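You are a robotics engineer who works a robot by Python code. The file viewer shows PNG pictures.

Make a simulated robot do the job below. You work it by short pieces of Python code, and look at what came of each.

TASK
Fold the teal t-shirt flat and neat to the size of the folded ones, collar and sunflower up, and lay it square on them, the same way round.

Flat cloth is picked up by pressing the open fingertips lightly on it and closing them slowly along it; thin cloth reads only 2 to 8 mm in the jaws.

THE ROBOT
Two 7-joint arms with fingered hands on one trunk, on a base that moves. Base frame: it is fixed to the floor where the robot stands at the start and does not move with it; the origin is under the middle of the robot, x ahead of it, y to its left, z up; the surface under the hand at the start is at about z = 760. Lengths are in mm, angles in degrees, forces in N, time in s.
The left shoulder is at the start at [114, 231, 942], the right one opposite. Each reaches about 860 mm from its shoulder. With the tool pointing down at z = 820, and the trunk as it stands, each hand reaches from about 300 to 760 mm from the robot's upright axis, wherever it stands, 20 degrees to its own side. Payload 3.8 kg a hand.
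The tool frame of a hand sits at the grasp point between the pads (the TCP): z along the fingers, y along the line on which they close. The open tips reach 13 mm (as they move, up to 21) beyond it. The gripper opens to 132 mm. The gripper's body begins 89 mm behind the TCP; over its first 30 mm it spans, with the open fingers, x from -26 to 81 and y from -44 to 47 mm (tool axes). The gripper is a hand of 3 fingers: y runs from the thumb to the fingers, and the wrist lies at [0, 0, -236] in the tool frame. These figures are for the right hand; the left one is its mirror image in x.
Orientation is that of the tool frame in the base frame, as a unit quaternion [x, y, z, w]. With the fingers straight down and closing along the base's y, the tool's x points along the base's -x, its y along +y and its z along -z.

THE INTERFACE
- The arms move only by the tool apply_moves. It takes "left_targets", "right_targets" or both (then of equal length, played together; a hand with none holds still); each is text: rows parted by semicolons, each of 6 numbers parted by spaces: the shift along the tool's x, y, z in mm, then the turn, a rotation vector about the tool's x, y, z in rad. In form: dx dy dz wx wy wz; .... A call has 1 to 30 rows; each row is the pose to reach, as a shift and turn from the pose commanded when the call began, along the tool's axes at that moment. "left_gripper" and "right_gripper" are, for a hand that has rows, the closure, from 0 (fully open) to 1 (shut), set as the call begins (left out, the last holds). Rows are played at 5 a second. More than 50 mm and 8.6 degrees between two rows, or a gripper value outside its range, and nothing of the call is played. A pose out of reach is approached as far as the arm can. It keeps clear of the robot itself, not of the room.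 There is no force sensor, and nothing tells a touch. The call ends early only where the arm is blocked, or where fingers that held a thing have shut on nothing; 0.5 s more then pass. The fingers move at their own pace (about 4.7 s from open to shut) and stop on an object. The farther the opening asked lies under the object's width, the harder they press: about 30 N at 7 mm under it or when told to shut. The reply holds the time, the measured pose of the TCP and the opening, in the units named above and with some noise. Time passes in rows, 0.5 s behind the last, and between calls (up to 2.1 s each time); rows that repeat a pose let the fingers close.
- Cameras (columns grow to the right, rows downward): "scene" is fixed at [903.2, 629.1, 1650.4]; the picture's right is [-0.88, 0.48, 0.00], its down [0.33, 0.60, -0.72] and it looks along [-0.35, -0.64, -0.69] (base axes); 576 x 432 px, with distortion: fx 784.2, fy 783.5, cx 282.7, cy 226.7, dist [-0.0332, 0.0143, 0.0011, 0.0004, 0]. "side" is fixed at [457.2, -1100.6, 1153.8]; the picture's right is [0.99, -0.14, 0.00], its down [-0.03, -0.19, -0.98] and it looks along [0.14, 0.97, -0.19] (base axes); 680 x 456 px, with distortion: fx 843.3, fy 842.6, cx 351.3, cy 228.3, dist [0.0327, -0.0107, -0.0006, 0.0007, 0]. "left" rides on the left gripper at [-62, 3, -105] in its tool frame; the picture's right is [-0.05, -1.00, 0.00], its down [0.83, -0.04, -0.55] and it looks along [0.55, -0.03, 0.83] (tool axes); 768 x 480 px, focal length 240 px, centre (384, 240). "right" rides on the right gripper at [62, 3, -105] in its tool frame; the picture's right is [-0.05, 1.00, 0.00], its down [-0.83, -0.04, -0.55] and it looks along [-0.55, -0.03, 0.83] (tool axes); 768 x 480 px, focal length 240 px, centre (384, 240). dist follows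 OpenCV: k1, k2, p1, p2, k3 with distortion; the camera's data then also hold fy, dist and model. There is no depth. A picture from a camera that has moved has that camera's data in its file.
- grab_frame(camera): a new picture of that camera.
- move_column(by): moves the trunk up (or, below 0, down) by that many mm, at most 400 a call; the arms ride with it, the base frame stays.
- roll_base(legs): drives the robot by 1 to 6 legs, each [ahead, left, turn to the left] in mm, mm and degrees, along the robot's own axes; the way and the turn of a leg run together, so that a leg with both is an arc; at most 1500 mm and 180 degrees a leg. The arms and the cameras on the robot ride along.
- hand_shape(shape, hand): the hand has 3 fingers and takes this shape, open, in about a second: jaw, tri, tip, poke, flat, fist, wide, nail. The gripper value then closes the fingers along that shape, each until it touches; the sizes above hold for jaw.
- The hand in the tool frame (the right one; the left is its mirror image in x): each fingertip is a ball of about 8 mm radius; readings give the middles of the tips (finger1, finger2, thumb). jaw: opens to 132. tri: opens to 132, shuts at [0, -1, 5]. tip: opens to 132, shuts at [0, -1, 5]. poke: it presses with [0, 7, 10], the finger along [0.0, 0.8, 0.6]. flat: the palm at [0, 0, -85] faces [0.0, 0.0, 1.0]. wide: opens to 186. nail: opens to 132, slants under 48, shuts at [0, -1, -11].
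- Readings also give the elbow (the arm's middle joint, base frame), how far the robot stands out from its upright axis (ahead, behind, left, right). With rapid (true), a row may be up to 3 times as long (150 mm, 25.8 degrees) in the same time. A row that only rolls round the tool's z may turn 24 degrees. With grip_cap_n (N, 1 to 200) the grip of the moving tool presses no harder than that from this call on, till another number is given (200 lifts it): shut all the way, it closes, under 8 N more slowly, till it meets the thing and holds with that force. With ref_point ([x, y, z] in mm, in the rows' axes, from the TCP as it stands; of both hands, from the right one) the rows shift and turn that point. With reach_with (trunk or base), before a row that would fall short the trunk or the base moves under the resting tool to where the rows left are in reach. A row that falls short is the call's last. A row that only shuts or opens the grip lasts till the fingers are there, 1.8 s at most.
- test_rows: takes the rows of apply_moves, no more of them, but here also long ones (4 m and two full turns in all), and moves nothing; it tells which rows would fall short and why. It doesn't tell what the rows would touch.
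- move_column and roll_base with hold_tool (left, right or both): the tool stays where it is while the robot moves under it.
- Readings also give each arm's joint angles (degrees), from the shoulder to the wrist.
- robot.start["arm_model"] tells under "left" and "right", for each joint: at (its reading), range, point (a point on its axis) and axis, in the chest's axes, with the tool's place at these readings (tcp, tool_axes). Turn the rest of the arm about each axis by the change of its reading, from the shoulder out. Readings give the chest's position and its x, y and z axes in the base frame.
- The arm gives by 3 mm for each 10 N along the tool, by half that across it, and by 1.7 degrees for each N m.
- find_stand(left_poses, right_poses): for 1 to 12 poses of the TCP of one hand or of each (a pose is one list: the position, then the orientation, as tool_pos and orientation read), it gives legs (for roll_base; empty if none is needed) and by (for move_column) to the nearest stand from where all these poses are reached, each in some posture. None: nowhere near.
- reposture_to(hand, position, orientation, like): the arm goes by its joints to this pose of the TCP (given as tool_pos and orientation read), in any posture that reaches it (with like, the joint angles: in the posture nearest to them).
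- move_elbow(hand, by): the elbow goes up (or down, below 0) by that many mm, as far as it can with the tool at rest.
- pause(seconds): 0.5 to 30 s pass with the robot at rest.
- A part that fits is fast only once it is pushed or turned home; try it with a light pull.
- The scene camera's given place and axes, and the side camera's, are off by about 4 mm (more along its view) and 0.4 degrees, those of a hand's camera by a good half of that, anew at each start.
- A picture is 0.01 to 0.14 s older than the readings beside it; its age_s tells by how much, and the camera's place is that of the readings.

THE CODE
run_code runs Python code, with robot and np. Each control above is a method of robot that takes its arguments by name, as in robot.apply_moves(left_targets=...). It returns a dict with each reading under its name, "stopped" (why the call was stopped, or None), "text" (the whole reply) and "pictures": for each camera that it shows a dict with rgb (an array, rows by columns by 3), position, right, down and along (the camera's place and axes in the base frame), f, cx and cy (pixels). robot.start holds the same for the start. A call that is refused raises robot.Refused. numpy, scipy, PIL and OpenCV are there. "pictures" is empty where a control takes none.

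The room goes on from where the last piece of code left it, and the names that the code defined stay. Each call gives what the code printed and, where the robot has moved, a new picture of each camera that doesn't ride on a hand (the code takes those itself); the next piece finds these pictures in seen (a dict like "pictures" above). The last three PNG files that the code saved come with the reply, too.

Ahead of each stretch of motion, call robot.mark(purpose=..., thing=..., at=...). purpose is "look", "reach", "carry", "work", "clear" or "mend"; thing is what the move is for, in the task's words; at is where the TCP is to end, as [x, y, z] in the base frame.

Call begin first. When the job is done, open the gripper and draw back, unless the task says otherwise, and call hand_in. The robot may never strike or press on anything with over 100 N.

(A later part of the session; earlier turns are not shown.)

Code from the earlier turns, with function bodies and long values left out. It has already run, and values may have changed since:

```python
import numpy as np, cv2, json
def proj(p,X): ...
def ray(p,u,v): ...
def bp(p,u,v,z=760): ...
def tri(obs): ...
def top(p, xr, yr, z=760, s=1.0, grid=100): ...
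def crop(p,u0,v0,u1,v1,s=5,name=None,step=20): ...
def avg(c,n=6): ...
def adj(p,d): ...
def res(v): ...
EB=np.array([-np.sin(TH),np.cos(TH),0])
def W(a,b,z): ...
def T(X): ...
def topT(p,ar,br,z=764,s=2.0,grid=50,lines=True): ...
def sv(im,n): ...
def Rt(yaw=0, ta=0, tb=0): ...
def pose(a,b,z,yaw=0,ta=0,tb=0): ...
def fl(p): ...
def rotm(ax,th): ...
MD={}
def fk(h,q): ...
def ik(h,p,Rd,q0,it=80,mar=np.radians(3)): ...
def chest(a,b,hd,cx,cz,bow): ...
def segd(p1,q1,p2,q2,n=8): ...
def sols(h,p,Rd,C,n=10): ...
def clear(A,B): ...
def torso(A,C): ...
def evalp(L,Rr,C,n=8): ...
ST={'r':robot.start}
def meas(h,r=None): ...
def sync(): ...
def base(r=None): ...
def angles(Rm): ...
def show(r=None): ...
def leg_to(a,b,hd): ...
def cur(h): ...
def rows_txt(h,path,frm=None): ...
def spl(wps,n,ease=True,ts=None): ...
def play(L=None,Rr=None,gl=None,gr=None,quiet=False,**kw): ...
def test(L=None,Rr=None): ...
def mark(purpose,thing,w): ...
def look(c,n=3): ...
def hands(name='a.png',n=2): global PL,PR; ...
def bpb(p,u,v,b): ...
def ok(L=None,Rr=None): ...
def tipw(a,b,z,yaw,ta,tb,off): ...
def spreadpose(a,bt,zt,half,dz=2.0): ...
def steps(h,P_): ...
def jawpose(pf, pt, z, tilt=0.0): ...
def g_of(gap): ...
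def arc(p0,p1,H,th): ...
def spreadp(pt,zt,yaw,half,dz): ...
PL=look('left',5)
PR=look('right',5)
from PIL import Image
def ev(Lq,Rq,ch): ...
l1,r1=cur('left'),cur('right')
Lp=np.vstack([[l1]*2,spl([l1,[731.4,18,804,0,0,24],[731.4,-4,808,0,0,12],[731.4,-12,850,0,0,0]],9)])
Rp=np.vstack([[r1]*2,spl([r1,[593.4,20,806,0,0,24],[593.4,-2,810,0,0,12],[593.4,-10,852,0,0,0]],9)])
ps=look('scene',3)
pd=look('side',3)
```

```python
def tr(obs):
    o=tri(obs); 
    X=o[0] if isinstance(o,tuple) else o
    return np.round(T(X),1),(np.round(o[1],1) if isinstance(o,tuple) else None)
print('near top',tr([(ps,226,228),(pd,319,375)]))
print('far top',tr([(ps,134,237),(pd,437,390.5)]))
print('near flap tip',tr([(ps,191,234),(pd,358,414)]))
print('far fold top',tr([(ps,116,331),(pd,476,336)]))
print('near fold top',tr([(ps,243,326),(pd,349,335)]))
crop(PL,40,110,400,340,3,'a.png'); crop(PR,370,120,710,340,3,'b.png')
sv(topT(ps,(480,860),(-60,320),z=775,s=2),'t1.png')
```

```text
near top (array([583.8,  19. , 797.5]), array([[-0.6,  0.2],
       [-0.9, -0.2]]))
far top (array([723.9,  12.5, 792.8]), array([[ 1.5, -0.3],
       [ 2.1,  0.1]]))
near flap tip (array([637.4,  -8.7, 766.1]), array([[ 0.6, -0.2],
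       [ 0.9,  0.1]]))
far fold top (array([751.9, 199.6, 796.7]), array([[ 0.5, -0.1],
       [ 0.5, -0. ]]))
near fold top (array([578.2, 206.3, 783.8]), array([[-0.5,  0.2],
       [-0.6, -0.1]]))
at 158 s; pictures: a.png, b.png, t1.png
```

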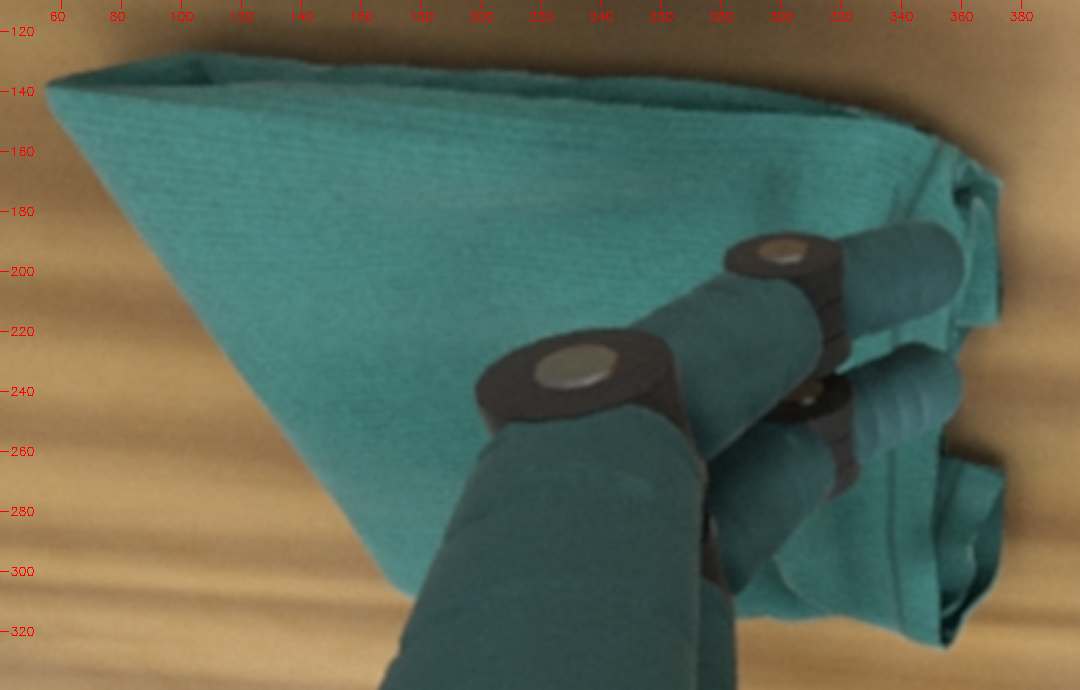

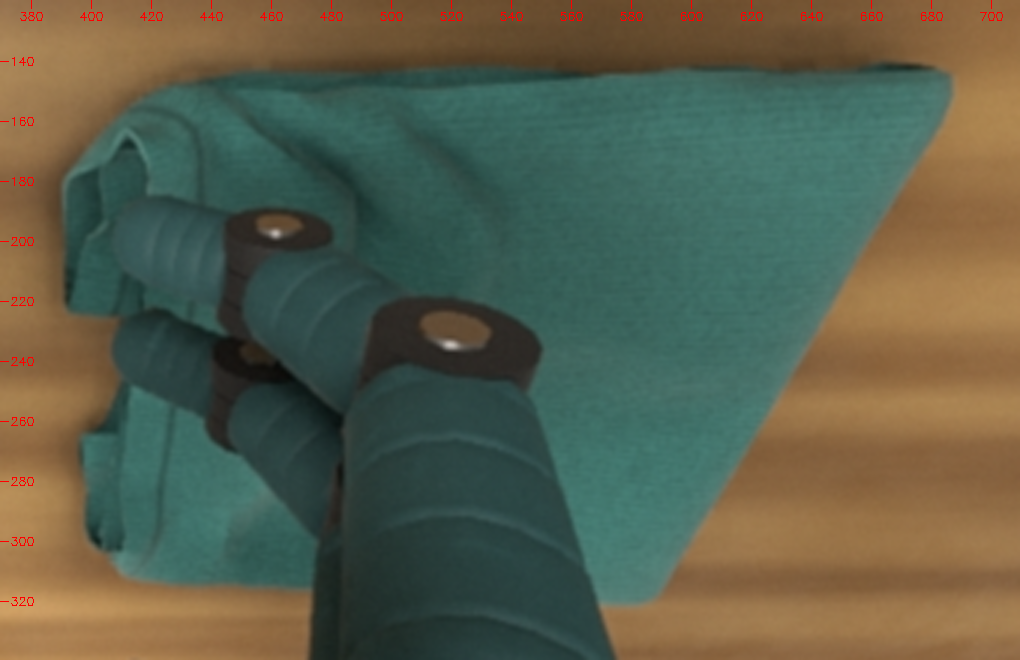

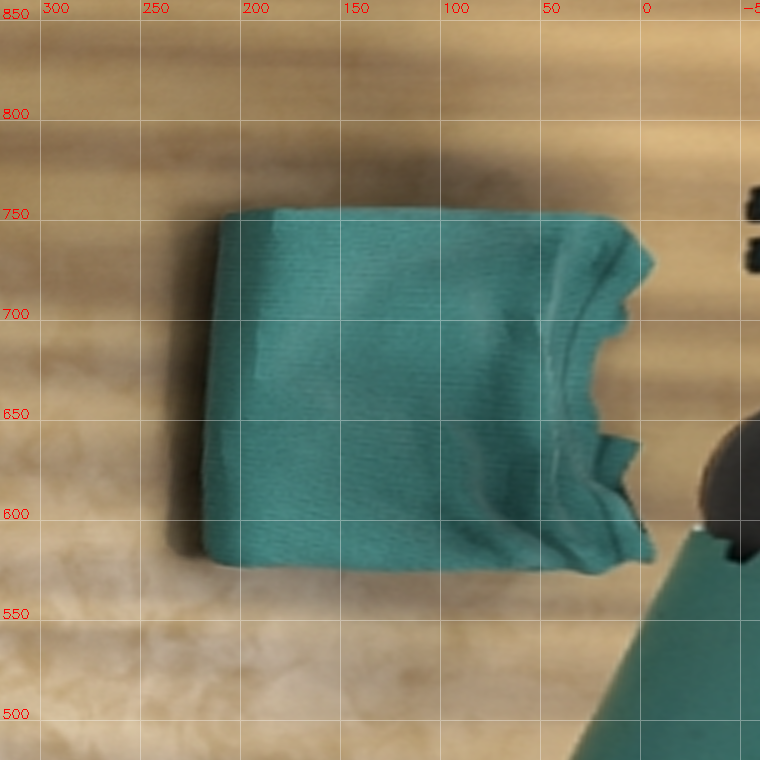

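```python
l1,r1=cur('left'),cur('right')
mark('work','teal t-shirt: pat hem corners flat',[725,35,785])
Lp=np.vstack([spl([l1,[727,28,832,0,0,0],[725,35,808,0,0,0],[725,35,785,0,0,0]],8),[[725,35,785,0,0,0]]])
Rp=np.vstack([spl([r1,[589,33,834,0,0,0],[588,40,810,0,0,0],[588,40,787,0,0,0]],8),[[588,40,787,0,0,0]]])
print(steps('left',Lp),steps('right',Rp))
if ok(Lp,Rp): play(Lp,Rp)
pd=look('side',2); crop(pd,290,290,510,430,5,'d0.png')
mark('reach','teal t-shirt: fold edge',[732,203,774])
l1,r1=cur('left'),cur('right')
Lp=spl([l1,[725,38,815,0,0,0],[727,90,840,0,0,0],[731,170,842,0,0,0],[731,203,826,0,0,0]],10)
Rp=spl([r1,[588,43,817,0,0,0],[591,95,842,0,0,0],[598,176,844,0,0,0],[599,209,828,0,0,0]],10)
print(steps('left',Lp),steps('right',Rp))
if ok(Lp,Rp):
    play(Lp[:3],Rp[:3],quiet=True); play(Lp[3:],Rp[3:],gl=g_of(36),gr=g_of(36))
ps=look('scene',3); pd=look('side',3)
crop(pd,290,290,510,430,5,'d.png')
hands('a.png')
print(ST['r']['text'][:1500])
```

```text
(np.float64(14.8), np.float64(0.0)) (np.float64(14.7), np.float64(0.0))
every row is in reach
t 160.2 stopped None base [2.018e+02 8.390e+01 2.000e-01] chest [ 258.   84. 1009.] bow 32.1 [-309.0, 173.0]
  left [724.9  35.5 784.9] [-0.1 -0.   0.2] err [-0.1  0.5 -0.1] gap 25.8 tips [[-12.4, 20.1, 4.7], [11.7, 20.3, 5.4], [0.2, -21.0, 4.2]] 
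     q [134.3, 32.5, -96.1, 82.2, -73.0, 75.4, -15.5] elb [ 621.  306. 1089.]
  right [588.5  39.8 786.8] [-0.1 -0.   0.2] err [ 0.5 -0.2 -0.2] gap 23.7 tips [[11.6, 19.7, 5.3], [-12.0, 19.6, 5.0], [-0.4, -21.4, 4.0]] 
     q [129.4, 52.8, -88.5, 124.9, 97.1, -76.6, 8.8] elb [ 604. -253. 1088.]
(np.float64(28.7), np.float64(0.0)) (np.float64(28.9), np.float64(0.0))
every row is in reach
t 163.0 stopped None base [2.018e+02 8.390e+01 2.000e-01] chest [ 258.   84. 1009.] bow 32.0 [-309.0, 173.0]
  left [730.7 203.5 825.6] [-0.1  0.  -0.1] err [-0.3  0.5 -0.4] gap 37.3 tips [[-12.2, 26.0, 4.3], [11.3, 26.4, 5.1], [-0.4, -26.5, 4.1]] 
     q [134.3, 60.8, -95.8, 100.3, -73.6, 78.3, -25.2] elb [ 580.  457. 1114.]
  right [599.1 209.1 827.8] [-0.1  0.2 -0.1] err [ 0.1  0.1 -0.2] gap 35.2 tips [[12.2, 25.9, 4.4], [-11.5, 26.3, 5.4], [-0.9, -27.2, 4.2]] 
     q [137.7, 24.3, -85.1, 94.4, 105.1, -81.0, 8.1] elb [ 611.  -86. 1104.]
clock: 163.0
left_tool_pos: [755.6, -66.6, 825.6]
left_orientation: [0.18, 0.984, -0.001, 0.0]
left_finger_gap: 37.3
left_shape: jaw
left_fingertips: [[-12.2, 26.0, 4.3], [11.3, 26.4, 5.1], [-0.4, -26.5, 4.1]]
left_joint angles: [134.3, 60.8, -95.8, 100.3, -73.6, 78.3, -25.2]
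left_elbow: [704.1, 223.9, 1113.9]
right_tool_pos: [634.4, -15.1, 827.8]
right_orientation: [0.18, 0.984, -0.001, 0.002]
right_finger_gap: 35.2
right_shape: jaw
right_fingertips: [[12.2, 25.9, 4.4], [-11.5, 26.3, 5.4], [-0.9, -27.2, 4.2]]
right_joint angles: [137.7, 24.3, -85.1, 94.4, 105.1, -81.0, 8.1]
right_elbow: [542.0, -295.9, 1104.0]
left joints allow a turn about the tool's z of: [150.0, -220.0]
right joints allow a turn about the tool's z of: [190.0, -180.0]
trunk travel left (down, up): [-309.0, 173.0]
robot x, y, heading: [218.4, 7.5, -20.4]
stands out: [610.0, 290.0, 450.0, 300.0]
chest position: [271.0, -11.6, 1009.1]
chest axes: [[0.7936, -0.2982, -0.5303], [0.3516, 0.9361, -0.0001], [0.4965, -0.1864, 0.8478]]
at 163 s; pictures: scene, side, d0.png, d.png, a.png
```

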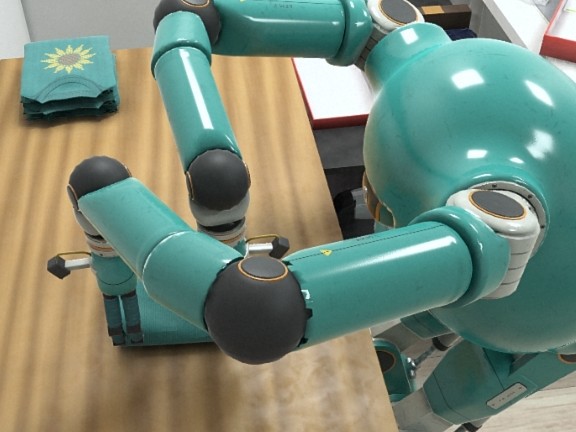

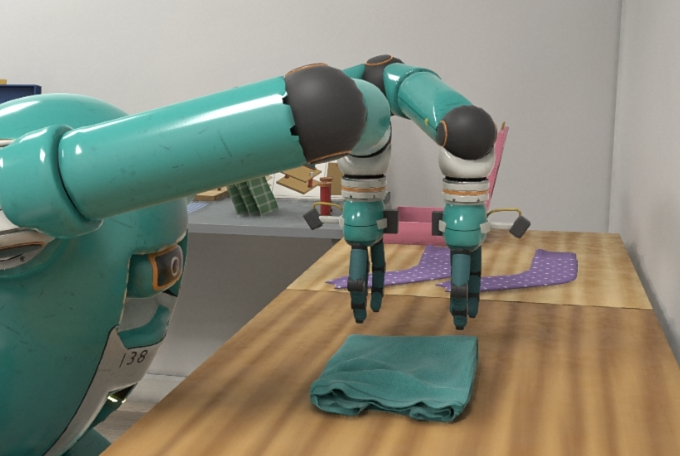

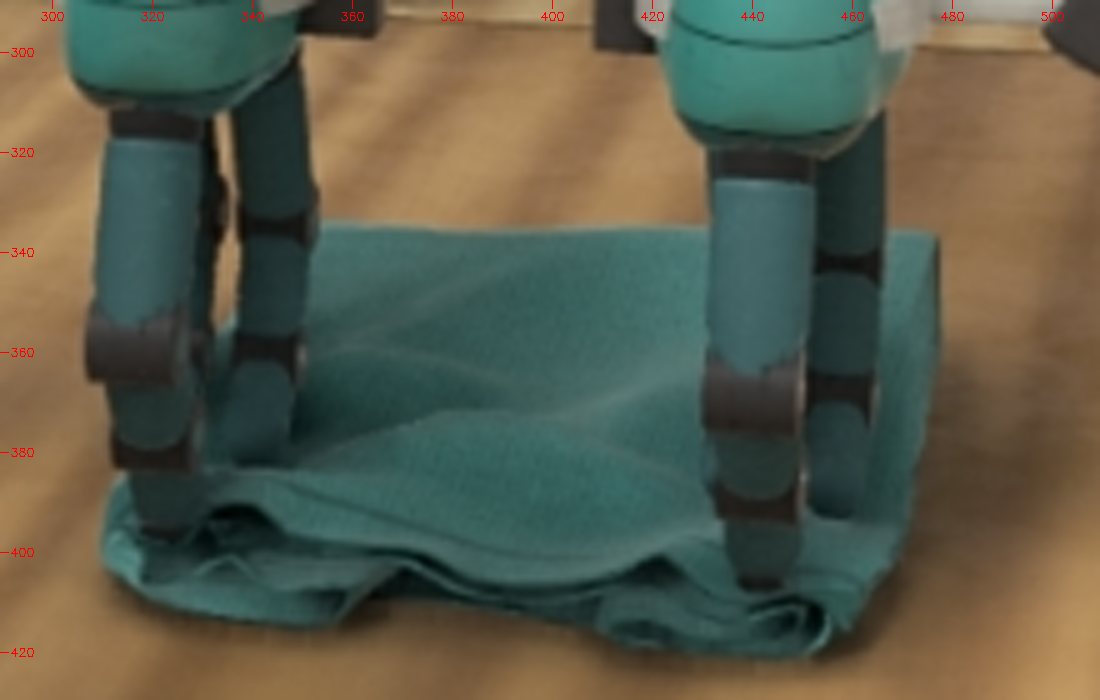

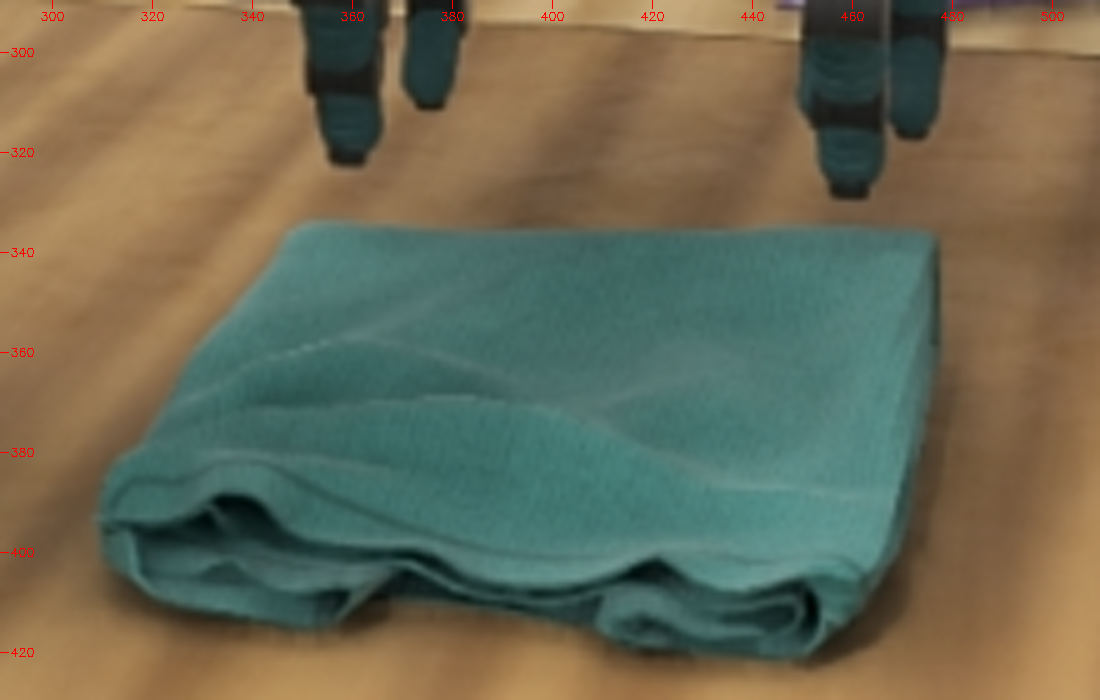

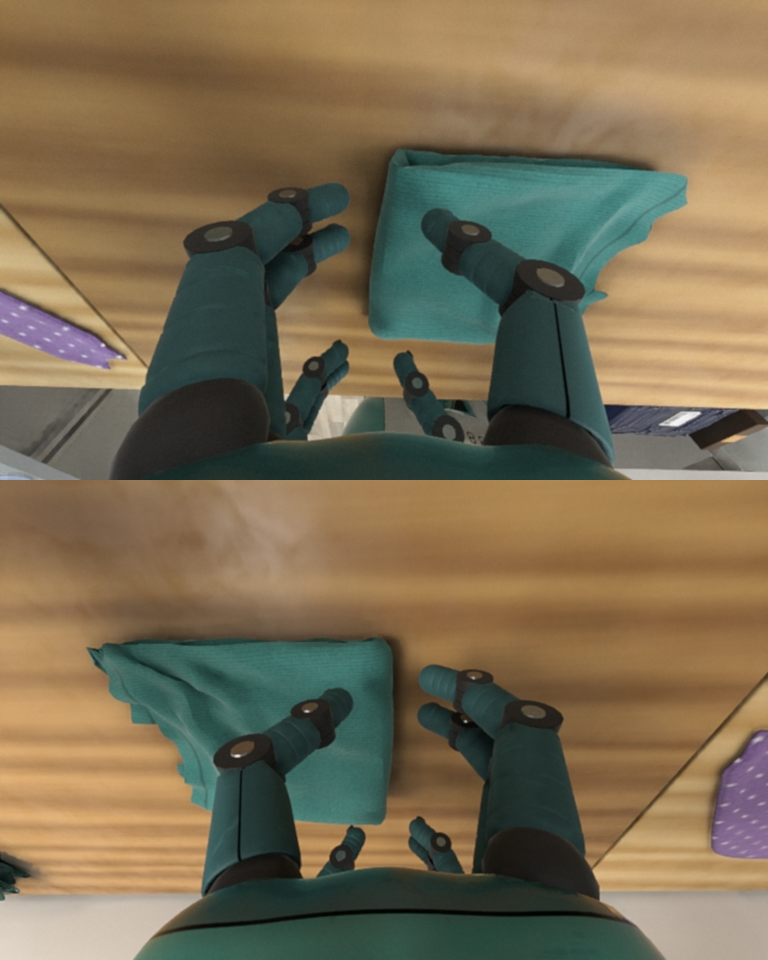

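```python
for nm,p,pts in (('L',PL,[(392,157),(384,200),(378,235),(371,285),(369,325),(403,149),(398,166)]),('R',PR,[(392,168),(393,200),(393,250),(390,300),(386,338),(380,158),(300,160)])):
    for (uu,vv) in pts:
        print(nm,uu,vv,[np.round(T(bp(p,uu,vv,z)),0)[:2] for z in (765,775,785,795)])
crop(PL,330,130,480,350,4,'a.png'); crop(PR,300,140,460,360,4,'b.png')
Image.fromarray(ps['rgb'].astype(np.uint8)).resize((1152,864),Image.LANCZOS).save('s.png')
print(robot.start['text'][:1500] if 'text' in robot.start else robot.start.keys())
```

```text
L 392 157 [array([750., 200.]), array([752., 200.]), array([755., 200.]), array([758., 201.])]
L 384 200 [array([718., 203.]), array([723., 204.]), array([727., 204.]), array([732., 204.])]
L 378 235 [array([687., 207.]), array([694., 207.]), array([700., 207.]), array([706., 207.])]
L 371 285 [array([631., 211.]), array([641., 211.]), array([651., 211.]), array([660., 210.])]
L 369 325 [array([572., 212.]), array([585., 212.]), array([598., 211.]), array([612., 211.])]
L 403 149 [array([755., 193.]), array([758., 193.]), array([760., 194.]), array([762., 195.])]
L 398 166 [array([744., 195.]), array([747., 196.]), array([750., 196.]), array([753., 197.])]
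R 392 168 [array([588., 215.]), array([585., 215.]), array([582., 215.]), array([579., 215.])]
R 393 200 [array([612., 215.]), array([608., 215.]), array([603., 215.]), array([599., 215.])]
R 393 250 [array([659., 214.]), array([652., 214.]), array([644., 214.]), array([637., 214.])]
R 390 300 [array([721., 209.]), array([710., 209.]), array([699., 209.]), array([688., 209.])]
R 386 338 [array([785., 202.]), array([770., 202.]), array([755., 203.]), array([740., 204.])]
R 380 158 [array([581., 208.]), array([578., 208.]), array([575., 208.]), array([573., 208.])]
R 300 160 [array([579., 153.]), array([577., 156.]), array([574., 160.]), array([571., 163.])]
clock: 0.0
left_tool_pos: [445.9, 172.7, 959.8]
left_orientation: [0.001, 1.0, -0.003, 0.001]
left_finger_gap: 131.8
left_shape: jaw
left_fingertips: [[-11.7, 73.5, 4.4], [12.3, 74.5, 5.5], [0.0, -75.2, 4.2]]
left_joint angles: [157.9, 75.9, -81.6, 105.9, -55.4, 105.3, -21.8]
left_elbow: [317.9, 427.0, 1098.9]
right_tool_pos: [383.5, -215.2, 960.3]
right_orientation: [0.003, 1.0, 0.003, 0.003]
right_finger_gap: 131.8
right_shape: jaw
right_fingertips: [[12.1, 73.5, 4.6], [-12.1, 73.7, 5.0], [0.8, -75.3, 3.8]]
right_joint angles: [161.9, 87.4, -80.6, 118.1, 130.2, -106.9, -18.5]
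right_elbow: [271.0, -472.8, 1090.0]
trunk travel left (down, up): [-222.0, 260.0]
robot x, y, heading: [0.1, -1.0, 0.2]
stands out: [530.0, 300.0, 490.0, 530.0]
chest position: [69.7, 0.0, 928.2]
chest axes: [[0.7995, 0.0, -0.6007], [0.0, 1.0, 0.0], [0.6007, 0.0, 0.7995]]
at 163 s; pictures: a.png, b.png, s.png
```

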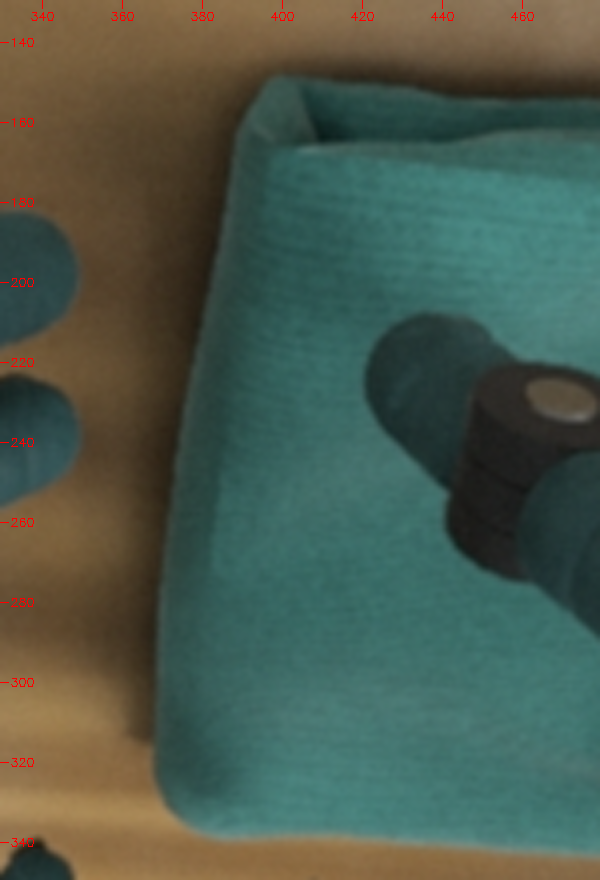

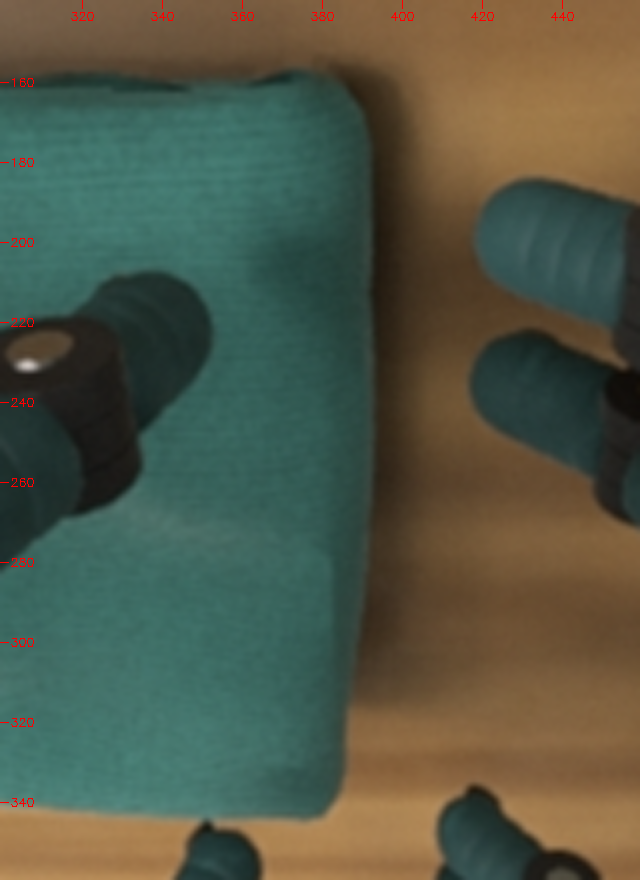

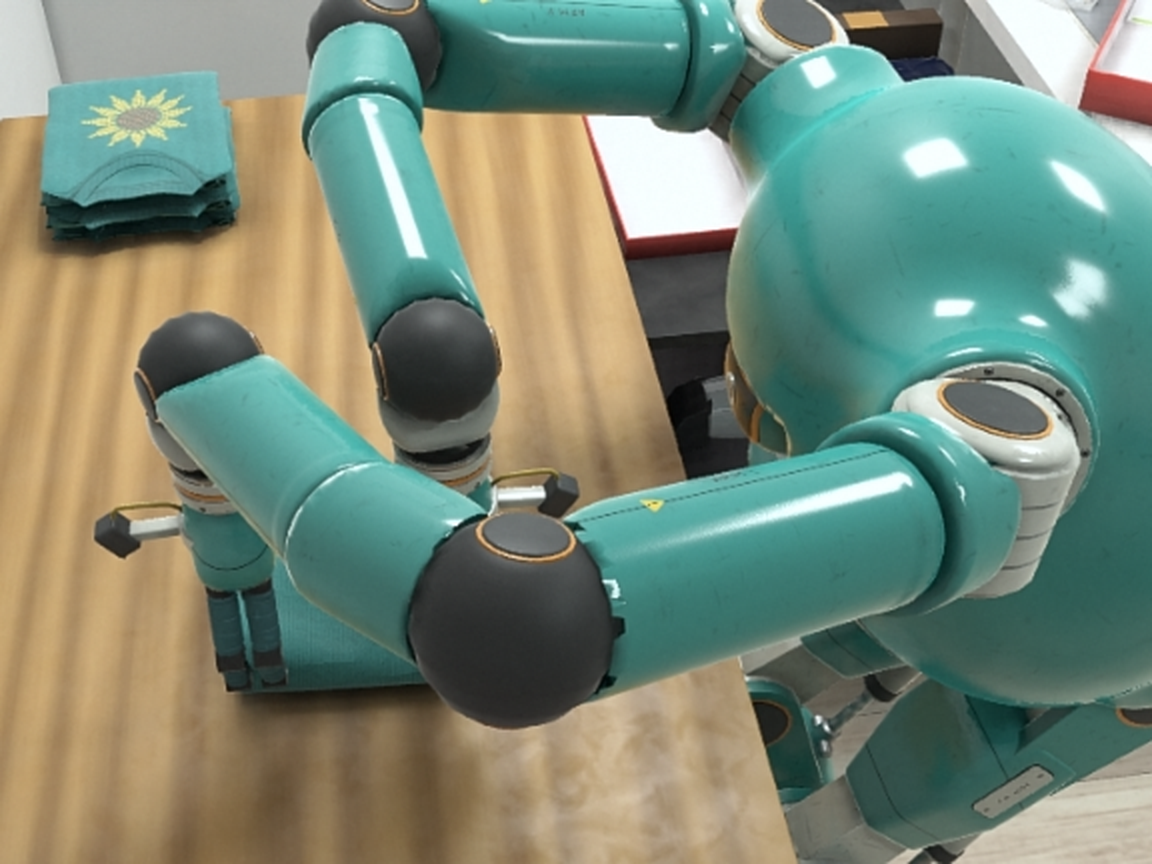

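```python
def shoulders(C):
    return C
C=chest(205,-120,-45,70,928,37)
print(C)
print(MD['left'].keys() if isinstance(MD['left'],dict) else type(MD['left']))
print(robot.start['arm_model']['left'])
p0=robot.start['pictures']
Image.fromarray(p0['scene']['rgb'].astype(np.uint8)).resize((1152,864),Image.LANCZOS).save('s0.png')
Image.fromarray(np.vstack([p0['left']['rgb'],p0['right']['rgb']]).astype(np.uint8)).save('h0.png')
Image.fromarray(pd['rgb'].astype(np.uint8)).resize((1360,912),Image.LANCZOS).save('d.png')
```

```text
(array([ 178.58851711, -248.20253847,  928.        ]), array([[ 0.32991987,  0.91068366,  0.24861245],
       [-0.72730431,  0.41310443, -0.54806311],
       [-0.60181502,  0.        ,  0.79863551]]))
dict_keys(['at', 'rg', 'pt', 'ax', 'tcp', 'R'])
{'at': [157.89, 75.95, -81.58, 105.87, -55.4, 105.33, -21.78], 'range': [[-66.0, 170.0], [-23.0, 147.0], [-147.0, 147.0], [2.0, 144.0], [-164.0, 164.0], [-115.0, 115.0], [-172.0, 172.0]], 'point': [[20.0, 173.9, 0.0], [27.7, 231.3, 37.5], [46.6, 296.6, 106.4], [96.0, 427.0, 286.2], [114.7, 355.1, 352.7], [139.4, 174.1, 439.8], [172.6, 173.8, 395.9]], 'axis': [[0.0, -0.9553, -0.2955], [-0.9265, -0.1112, 0.3595], [-0.1952, -0.6748, -0.7117], [0.9636, 0.0032, -0.2673], [-0.1223, 0.8944, -0.4303], [0.7428, 0.37, 0.558], [-0.6025, 0.006, 0.7981]], 'slides': [False, False, False, False, False, False, False], 'tcp': [281.8, 172.7, 251.1], 'tool_axes': [[-0.7981, 0.0012, -0.6026], [0.0045, 1.0, -0.0041], [0.6025, -0.006, -0.7981]]}
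at 163 s; pictures: s0.png, h0.png, d.png
```

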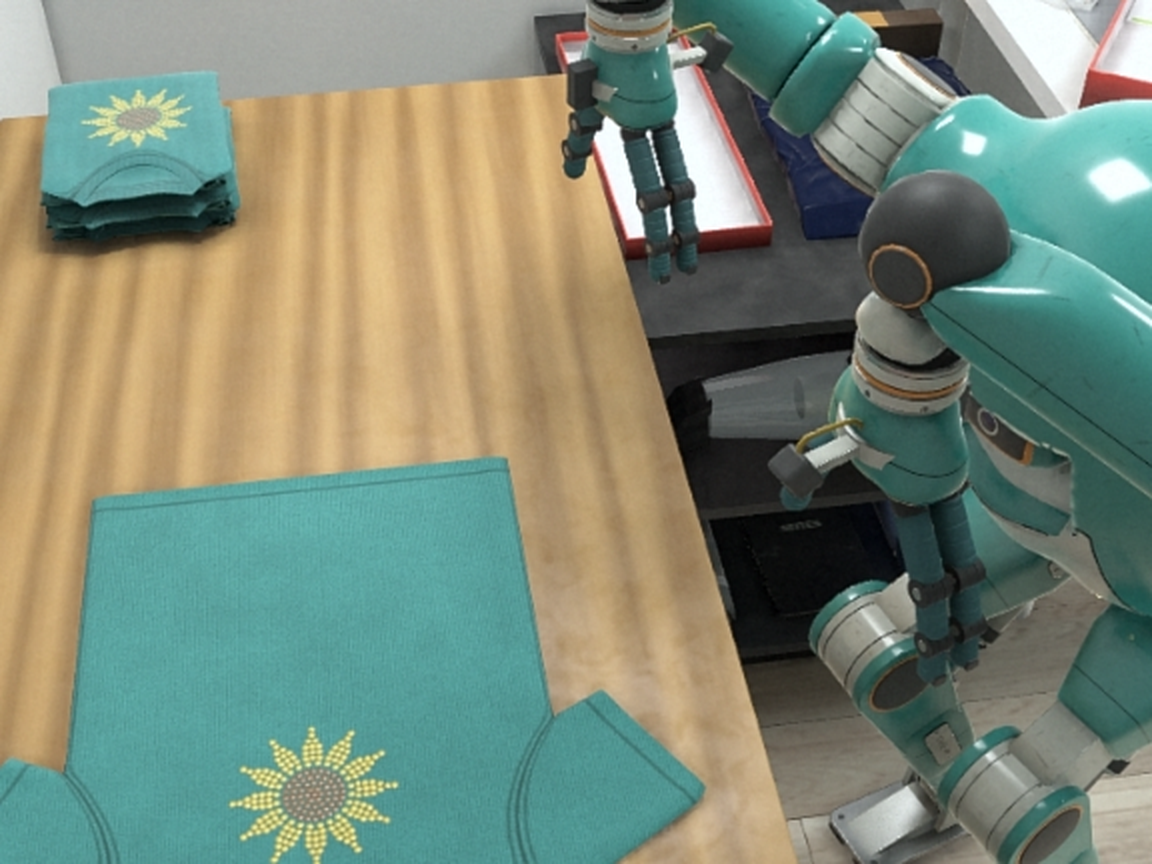

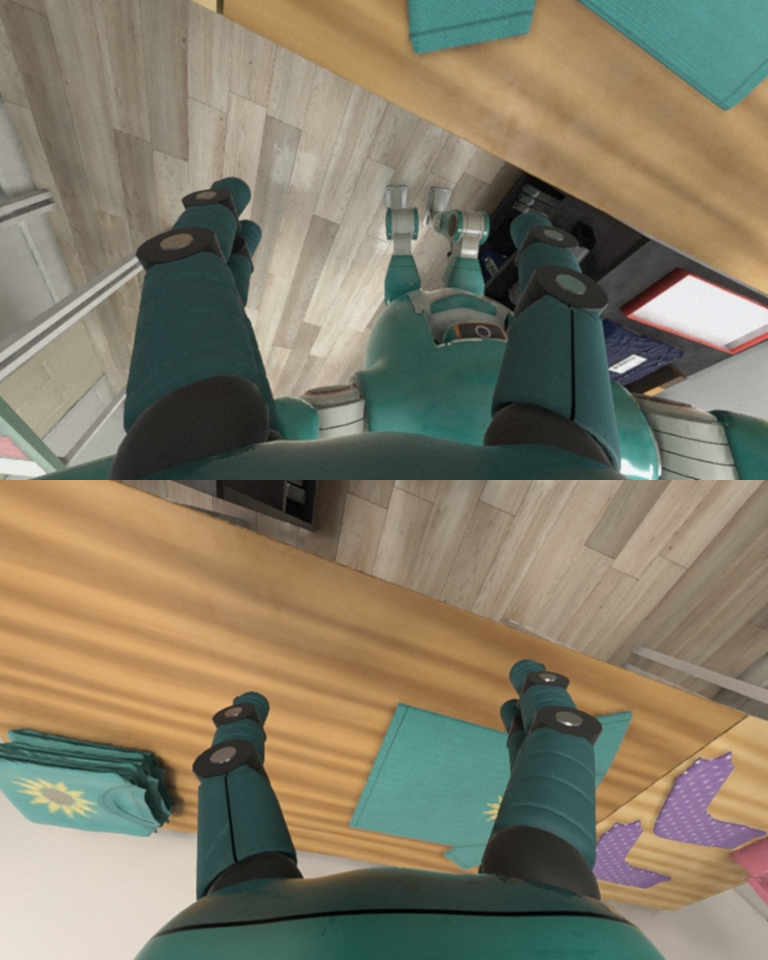

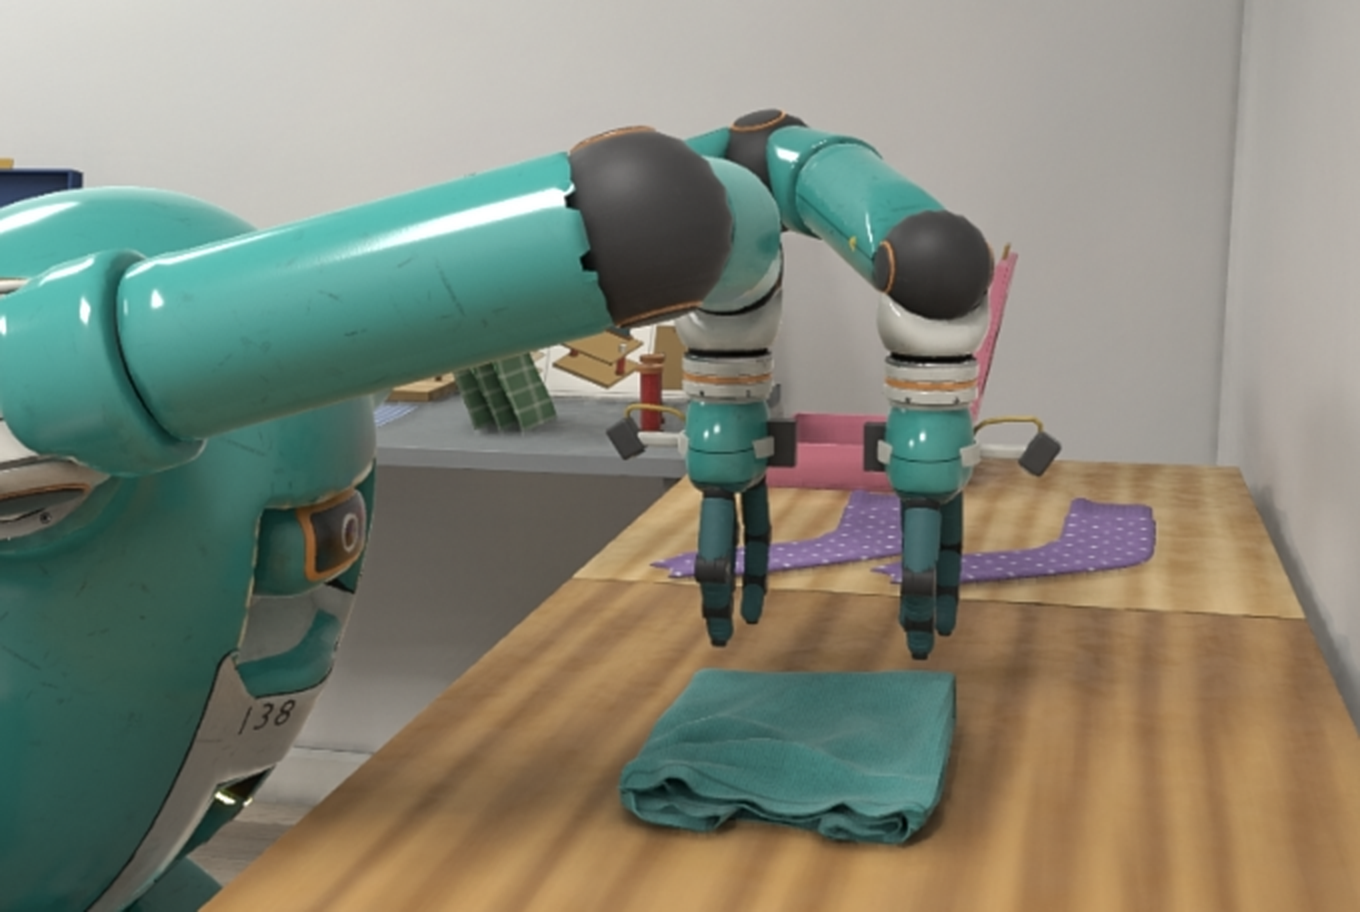

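```python
print(p0['scene'].keys(), ps.keys())
def cal(pp,ref):
    q=dict(ref); q['rgb']=pp['rgb']; return q
s0=cal(p0['scene'],ps); L0p=p0['left']; R0p=p0['right']
crop(L0p,360,160,620,330,4,'a.png',step=20)
crop(s0,340,140,576,432,4,'b.png',step=20)
crop(R0p,180,0,400,80,4,'c.png',step=20)
```

```text
dict_keys(['position', 'right', 'down', 'along', 'f', 'cx', 'cy', 'fy', 'dist', 'model', 'age_s', 'rgb']) dict_keys(['position', 'right', 'down', 'along', 'f', 'cx', 'cy', 'fy', 'dist', 'model', 'age_s', 'rgb'])
at 163 s; pictures: a.png, b.png, c.png
```

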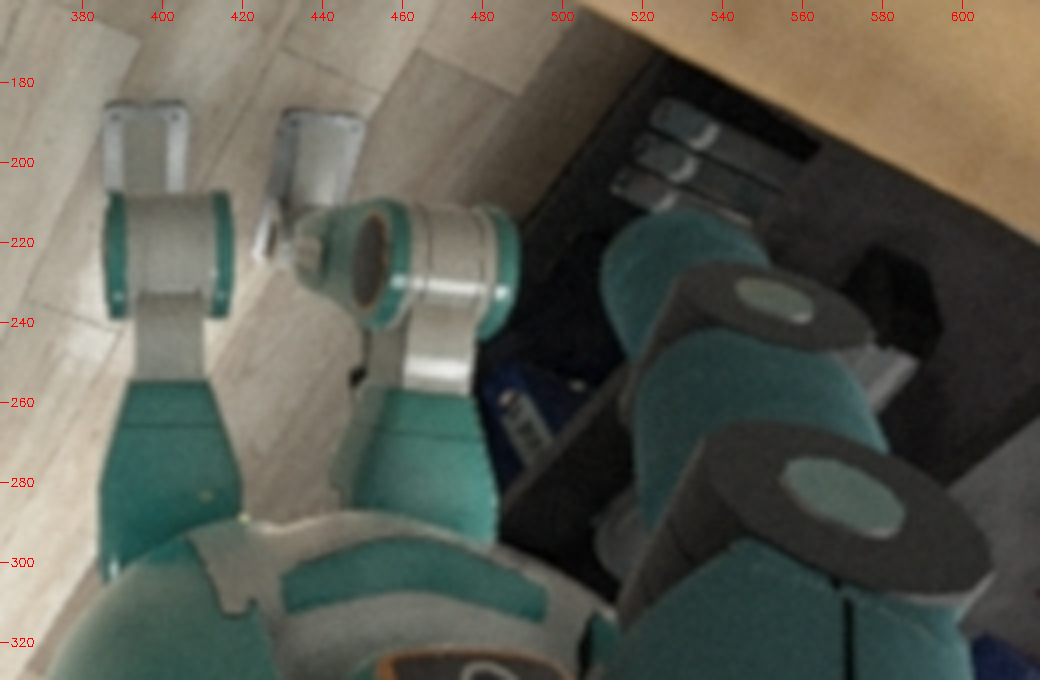

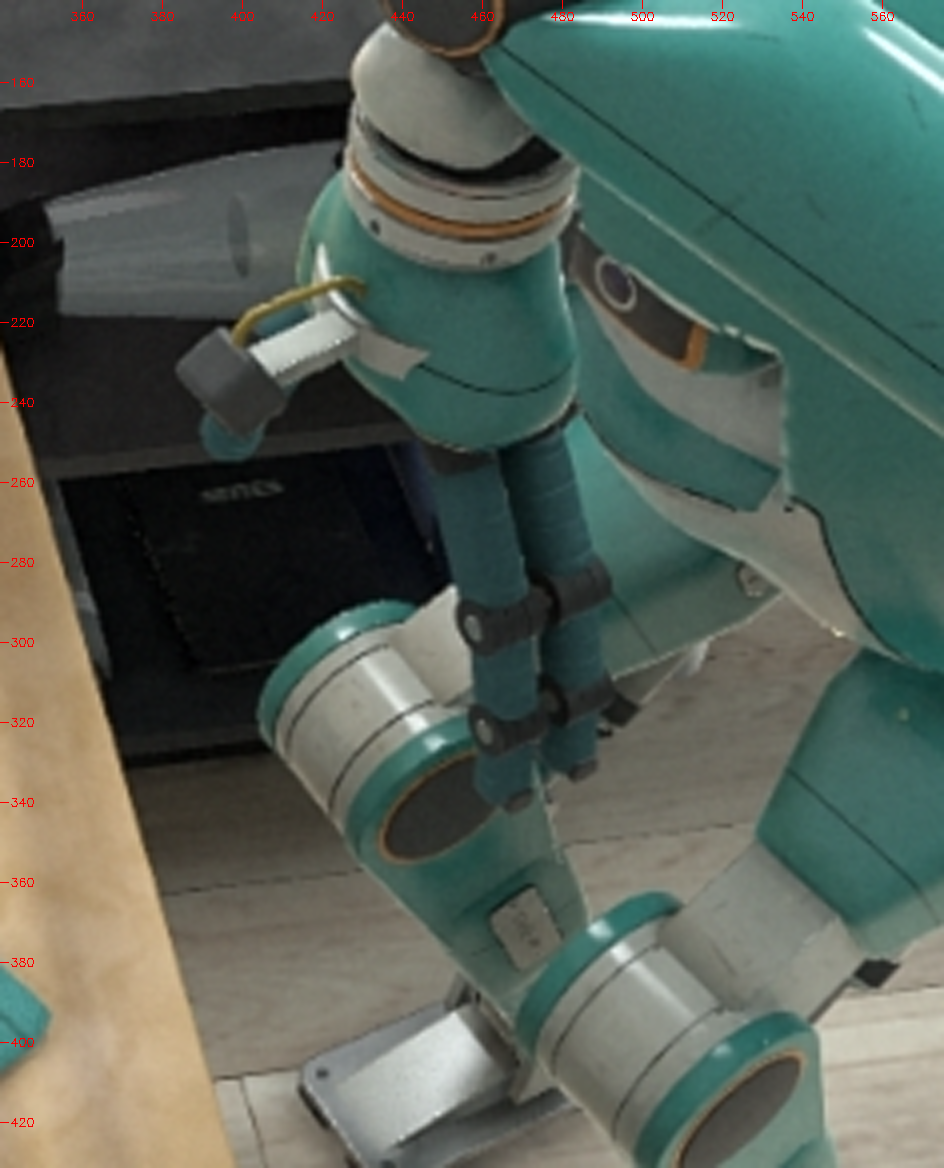

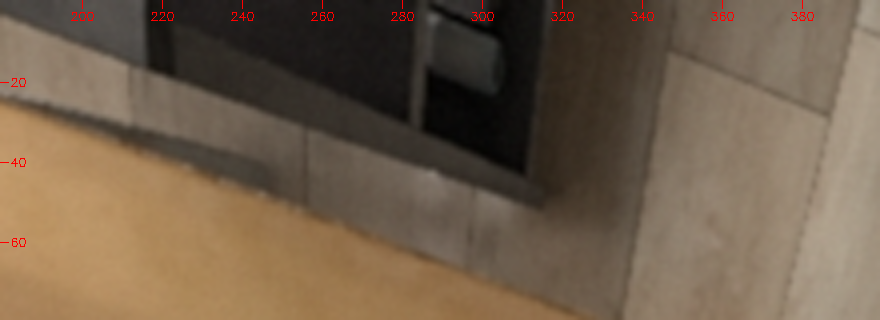

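```python
def trb(obs):
    o=tri(obs); return np.round(o[0],0),np.round(o[1],1).ravel()
print('R knee inner disc centre (base frame at start)',trb([(s0,449,341),(L0p,452,225)]))
print('R foot front outer corner',np.round(bp(s0,415,409,15)),np.round(bp(L0p,450,188,15)))
print('R knee outer ring', [np.round(bp(L0p,489,228,z)) for z in (330,360,400)])
print('shelf floor line', [np.round(T(bp(s0,uu,vv,0))) for uu,vv in ((372,331),(410,328))], [np.round(T(bp(L0p,uu,vv,0))) for uu,vv in ((523,174),(492,214))],[np.round(T(bp(R0p,uu,vv,0))) for uu,vv in ((315,50),(316,5))])
for z in (560,600,640): print(z,[np.round(T(bp(s0,uu,vv,z))) for uu,vv in ((342,166),(428,158))],[np.round(T(bp(L0p,uu,vv,z))) for uu,vv in ((556,205),(565,196))])
# belly outline from side camera (mid plane b=84)
for uu,vv in ((187,240),(175,305),(160,350),(140,390),(118,412),(100,425),(92,435),(112,446)):
    o=ray(pd,uu,vv); 
    d_=o[1] if isinstance(o,tuple) else o
    P_=np.array(pd['position']); tt=(84-P_@EB)/(d_@EB); print(uu,vv,np.round(T(P_+tt*d_)-[202,0,0]))
```

```text
R knee inner disc centre (base frame at start) (array([126., -72., 377.]), array([ 1. , -0.5,  0.2, -0.7]))
R foot front outer corner [ 108. -145.   15.] [ 114. -152.   15.]
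R knee outer ring [array([  91., -223.,  330.]), array([ 108., -206.,  360.]), array([ 131., -184.,  400.])]
shelf floor line [array([ 197., -359.,    0.]), array([  94., -354.,    0.])] [array([ 344., -376.,    0.]), array([ 124., -374.,    0.])] [array([ 368., -331.,    0.]), array([ 253., -344.,    0.])]
560 [array([ 302., -386.,  560.]), array([ 109., -385.,  560.])] [array([ 353., -117.,  560.]), array([ 378., -119.,  560.])]
600 [array([ 314., -338.,  600.]), array([ 128., -338.,  600.])] [array([358., -81., 600.]), array([381., -82., 600.])]
640 [array([ 326., -291.,  640.]), array([ 147., -290.,  640.])] [array([363., -44., 640.]), array([384., -45., 640.])]
187 240 [199.  84. 934.]
175 305 [179.  84. 850.]
160 350 [156.  84. 788.]
140 390 [126.  84. 732.]
118 412 [ 93.  84. 698.]
100 425 [ 66.  84. 678.]
92 435 [ 53.  84. 662.]
112 446 [ 81.  84. 649.]
at 163 s; pictures: none, as the robot has not moved
```

```python
def both(ac,bc,z,tL,tR,sk=0.0,sp=132):
    d=np.array([np.cos(np.radians(sk)),np.sin(np.radians(sk))])*sp/2
    return [ac+d[0],bc+d[1],z,sk,tL[0],tL[1]],[ac-d[0],bc-d[1],z,sk,tR[0],tR[1]]
Cn=chest(202,84,0,52,1010,32)
print('now arc top',evalp(*both(666,20,990,(8,-5),(12,-5)),Cn))
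for hp in (both(690,-70,1020,(15,-18),(22,-8)),both(720,-60,1020,(20,-22),(25,-10))):
    print('hold',np.round(hp[0]))
    for f_ in (0,0.33,0.66,1):
        print('  ',f_,evalp(*hp,chest(202+28*f_,84-149*f_,-50*f_,52,1010,32)))
for hd in (-45,-50,-55):
    Cf=chest(230,-65,hd,52,1010,32); print('hd',hd)
    print('  hang',evalp(*both(842,-360,1040,(18,-12),(30,-5),3.5),Cf))
    print('  mid',evalp(*both(848,-480,970,(20,-18),(30,-8),3.5),Cf))
    print('  end',evalp(*both(855,-555,835,(22,-22),(31,-10),3.5),Cf))
    print('  brush',evalp(*both(857,-595,830,(26,-30),(35,-18),3.5),Cf))
```

```text
now arc top e0/0 c42 d525/371
hold [ 756.  -70. 1020.    0.   15.  -18.]
   0 e0/0 c38 d549/336
   0.33 e0/0 c38 d451/405
   0.66 e0/0 c38 d364/473
   1 e0/0 c38 d310/532
hold [ 786.  -60. 1020.    0.   20.  -22.]
   0 e0/0 c35 d539/352
   0.33 e0/0 c35 d442/424
   0.66 e0/0 c35 d358/493
   1 e0/0 c35 d314/553
hd -45
  hang e0/0 c36 d556/569
  mid e0/0 c35 d593/571
  end e0/0 c35 d617/577
  brush e0/0 c33 d620/571
hd -50
  hang e0/0 c36 d539/588
  mid e0/0 c35 d573/592
  end e0/0 c35 d596/598
  brush e0/0 c33 d599/593
hd -55
  hang e0/0 c36 d524/607
  mid e0/0 c36 d555/613
  end e0/0 c35 d577/620
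  brush e0/0 c33 d579/615
at 163 s; pictures: none, as the robot has not moved
```

```python
l1,r1=cur('left'),cur('right')
PLp=np.array([731,209.5,775,0,0,-4.]); PRp=np.array([599,219.5,777,0,0,-4.])
mark('reach','teal t-shirt: fold edge',PLp)
Lp=np.vstack([spl([l1,PLp+[0,0,28,0,0,0],PLp],7),[PLp]])
Rp=np.vstack([spl([r1,PRp+[0,0,28,0,0,0],PRp],7),[PRp]])
print(steps('left',Lp),steps('right',Rp))
if ok(Lp,Rp): play(Lp,Rp)
hands('a.png'); crop(PL,300,120,500,350,4,'a.png'); crop(PR,290,120,490,350,4,'b.png')
```

```text
(np.float64(10.0), np.float64(1.4)) (np.float64(10.1), np.float64(1.4))
every row is in reach
t 164.8 stopped None base [2.018e+02 8.390e+01 2.000e-01] chest [ 257.   84. 1010.] bow 31.9 [-309.0, 173.0]
  left [731.2 208.8 777.7] [-0.2  0.1 -4.3] err [ 0.2 -0.7  2.7] gap 37.5 tips [[-12.2, 26.0, 4.3], [11.3, 26.4, 5.1], [-0.2, -26.4, 2.3]] 
     q [128.8, 62.7, -97.6, 102.1, -76.6, 69.8, -26.6] elb [ 580.  472. 1091.]
  right [599.  219.7 780.3] [-0.2  0.  -4.1] err [0.  0.2 3.3] gap 36.1 tips [[12.2, 25.9, 4.4], [-11.5, 26.3, 5.4], [-0.9, -27.2, 4.2]] 
     q [134.5, 17.7, -88.7, 88.7, 102.2, -81.2, 7.8] elb [ 610.  -56. 1076.]
at 165 s; pictures: scene, side, a.png, b.png
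```

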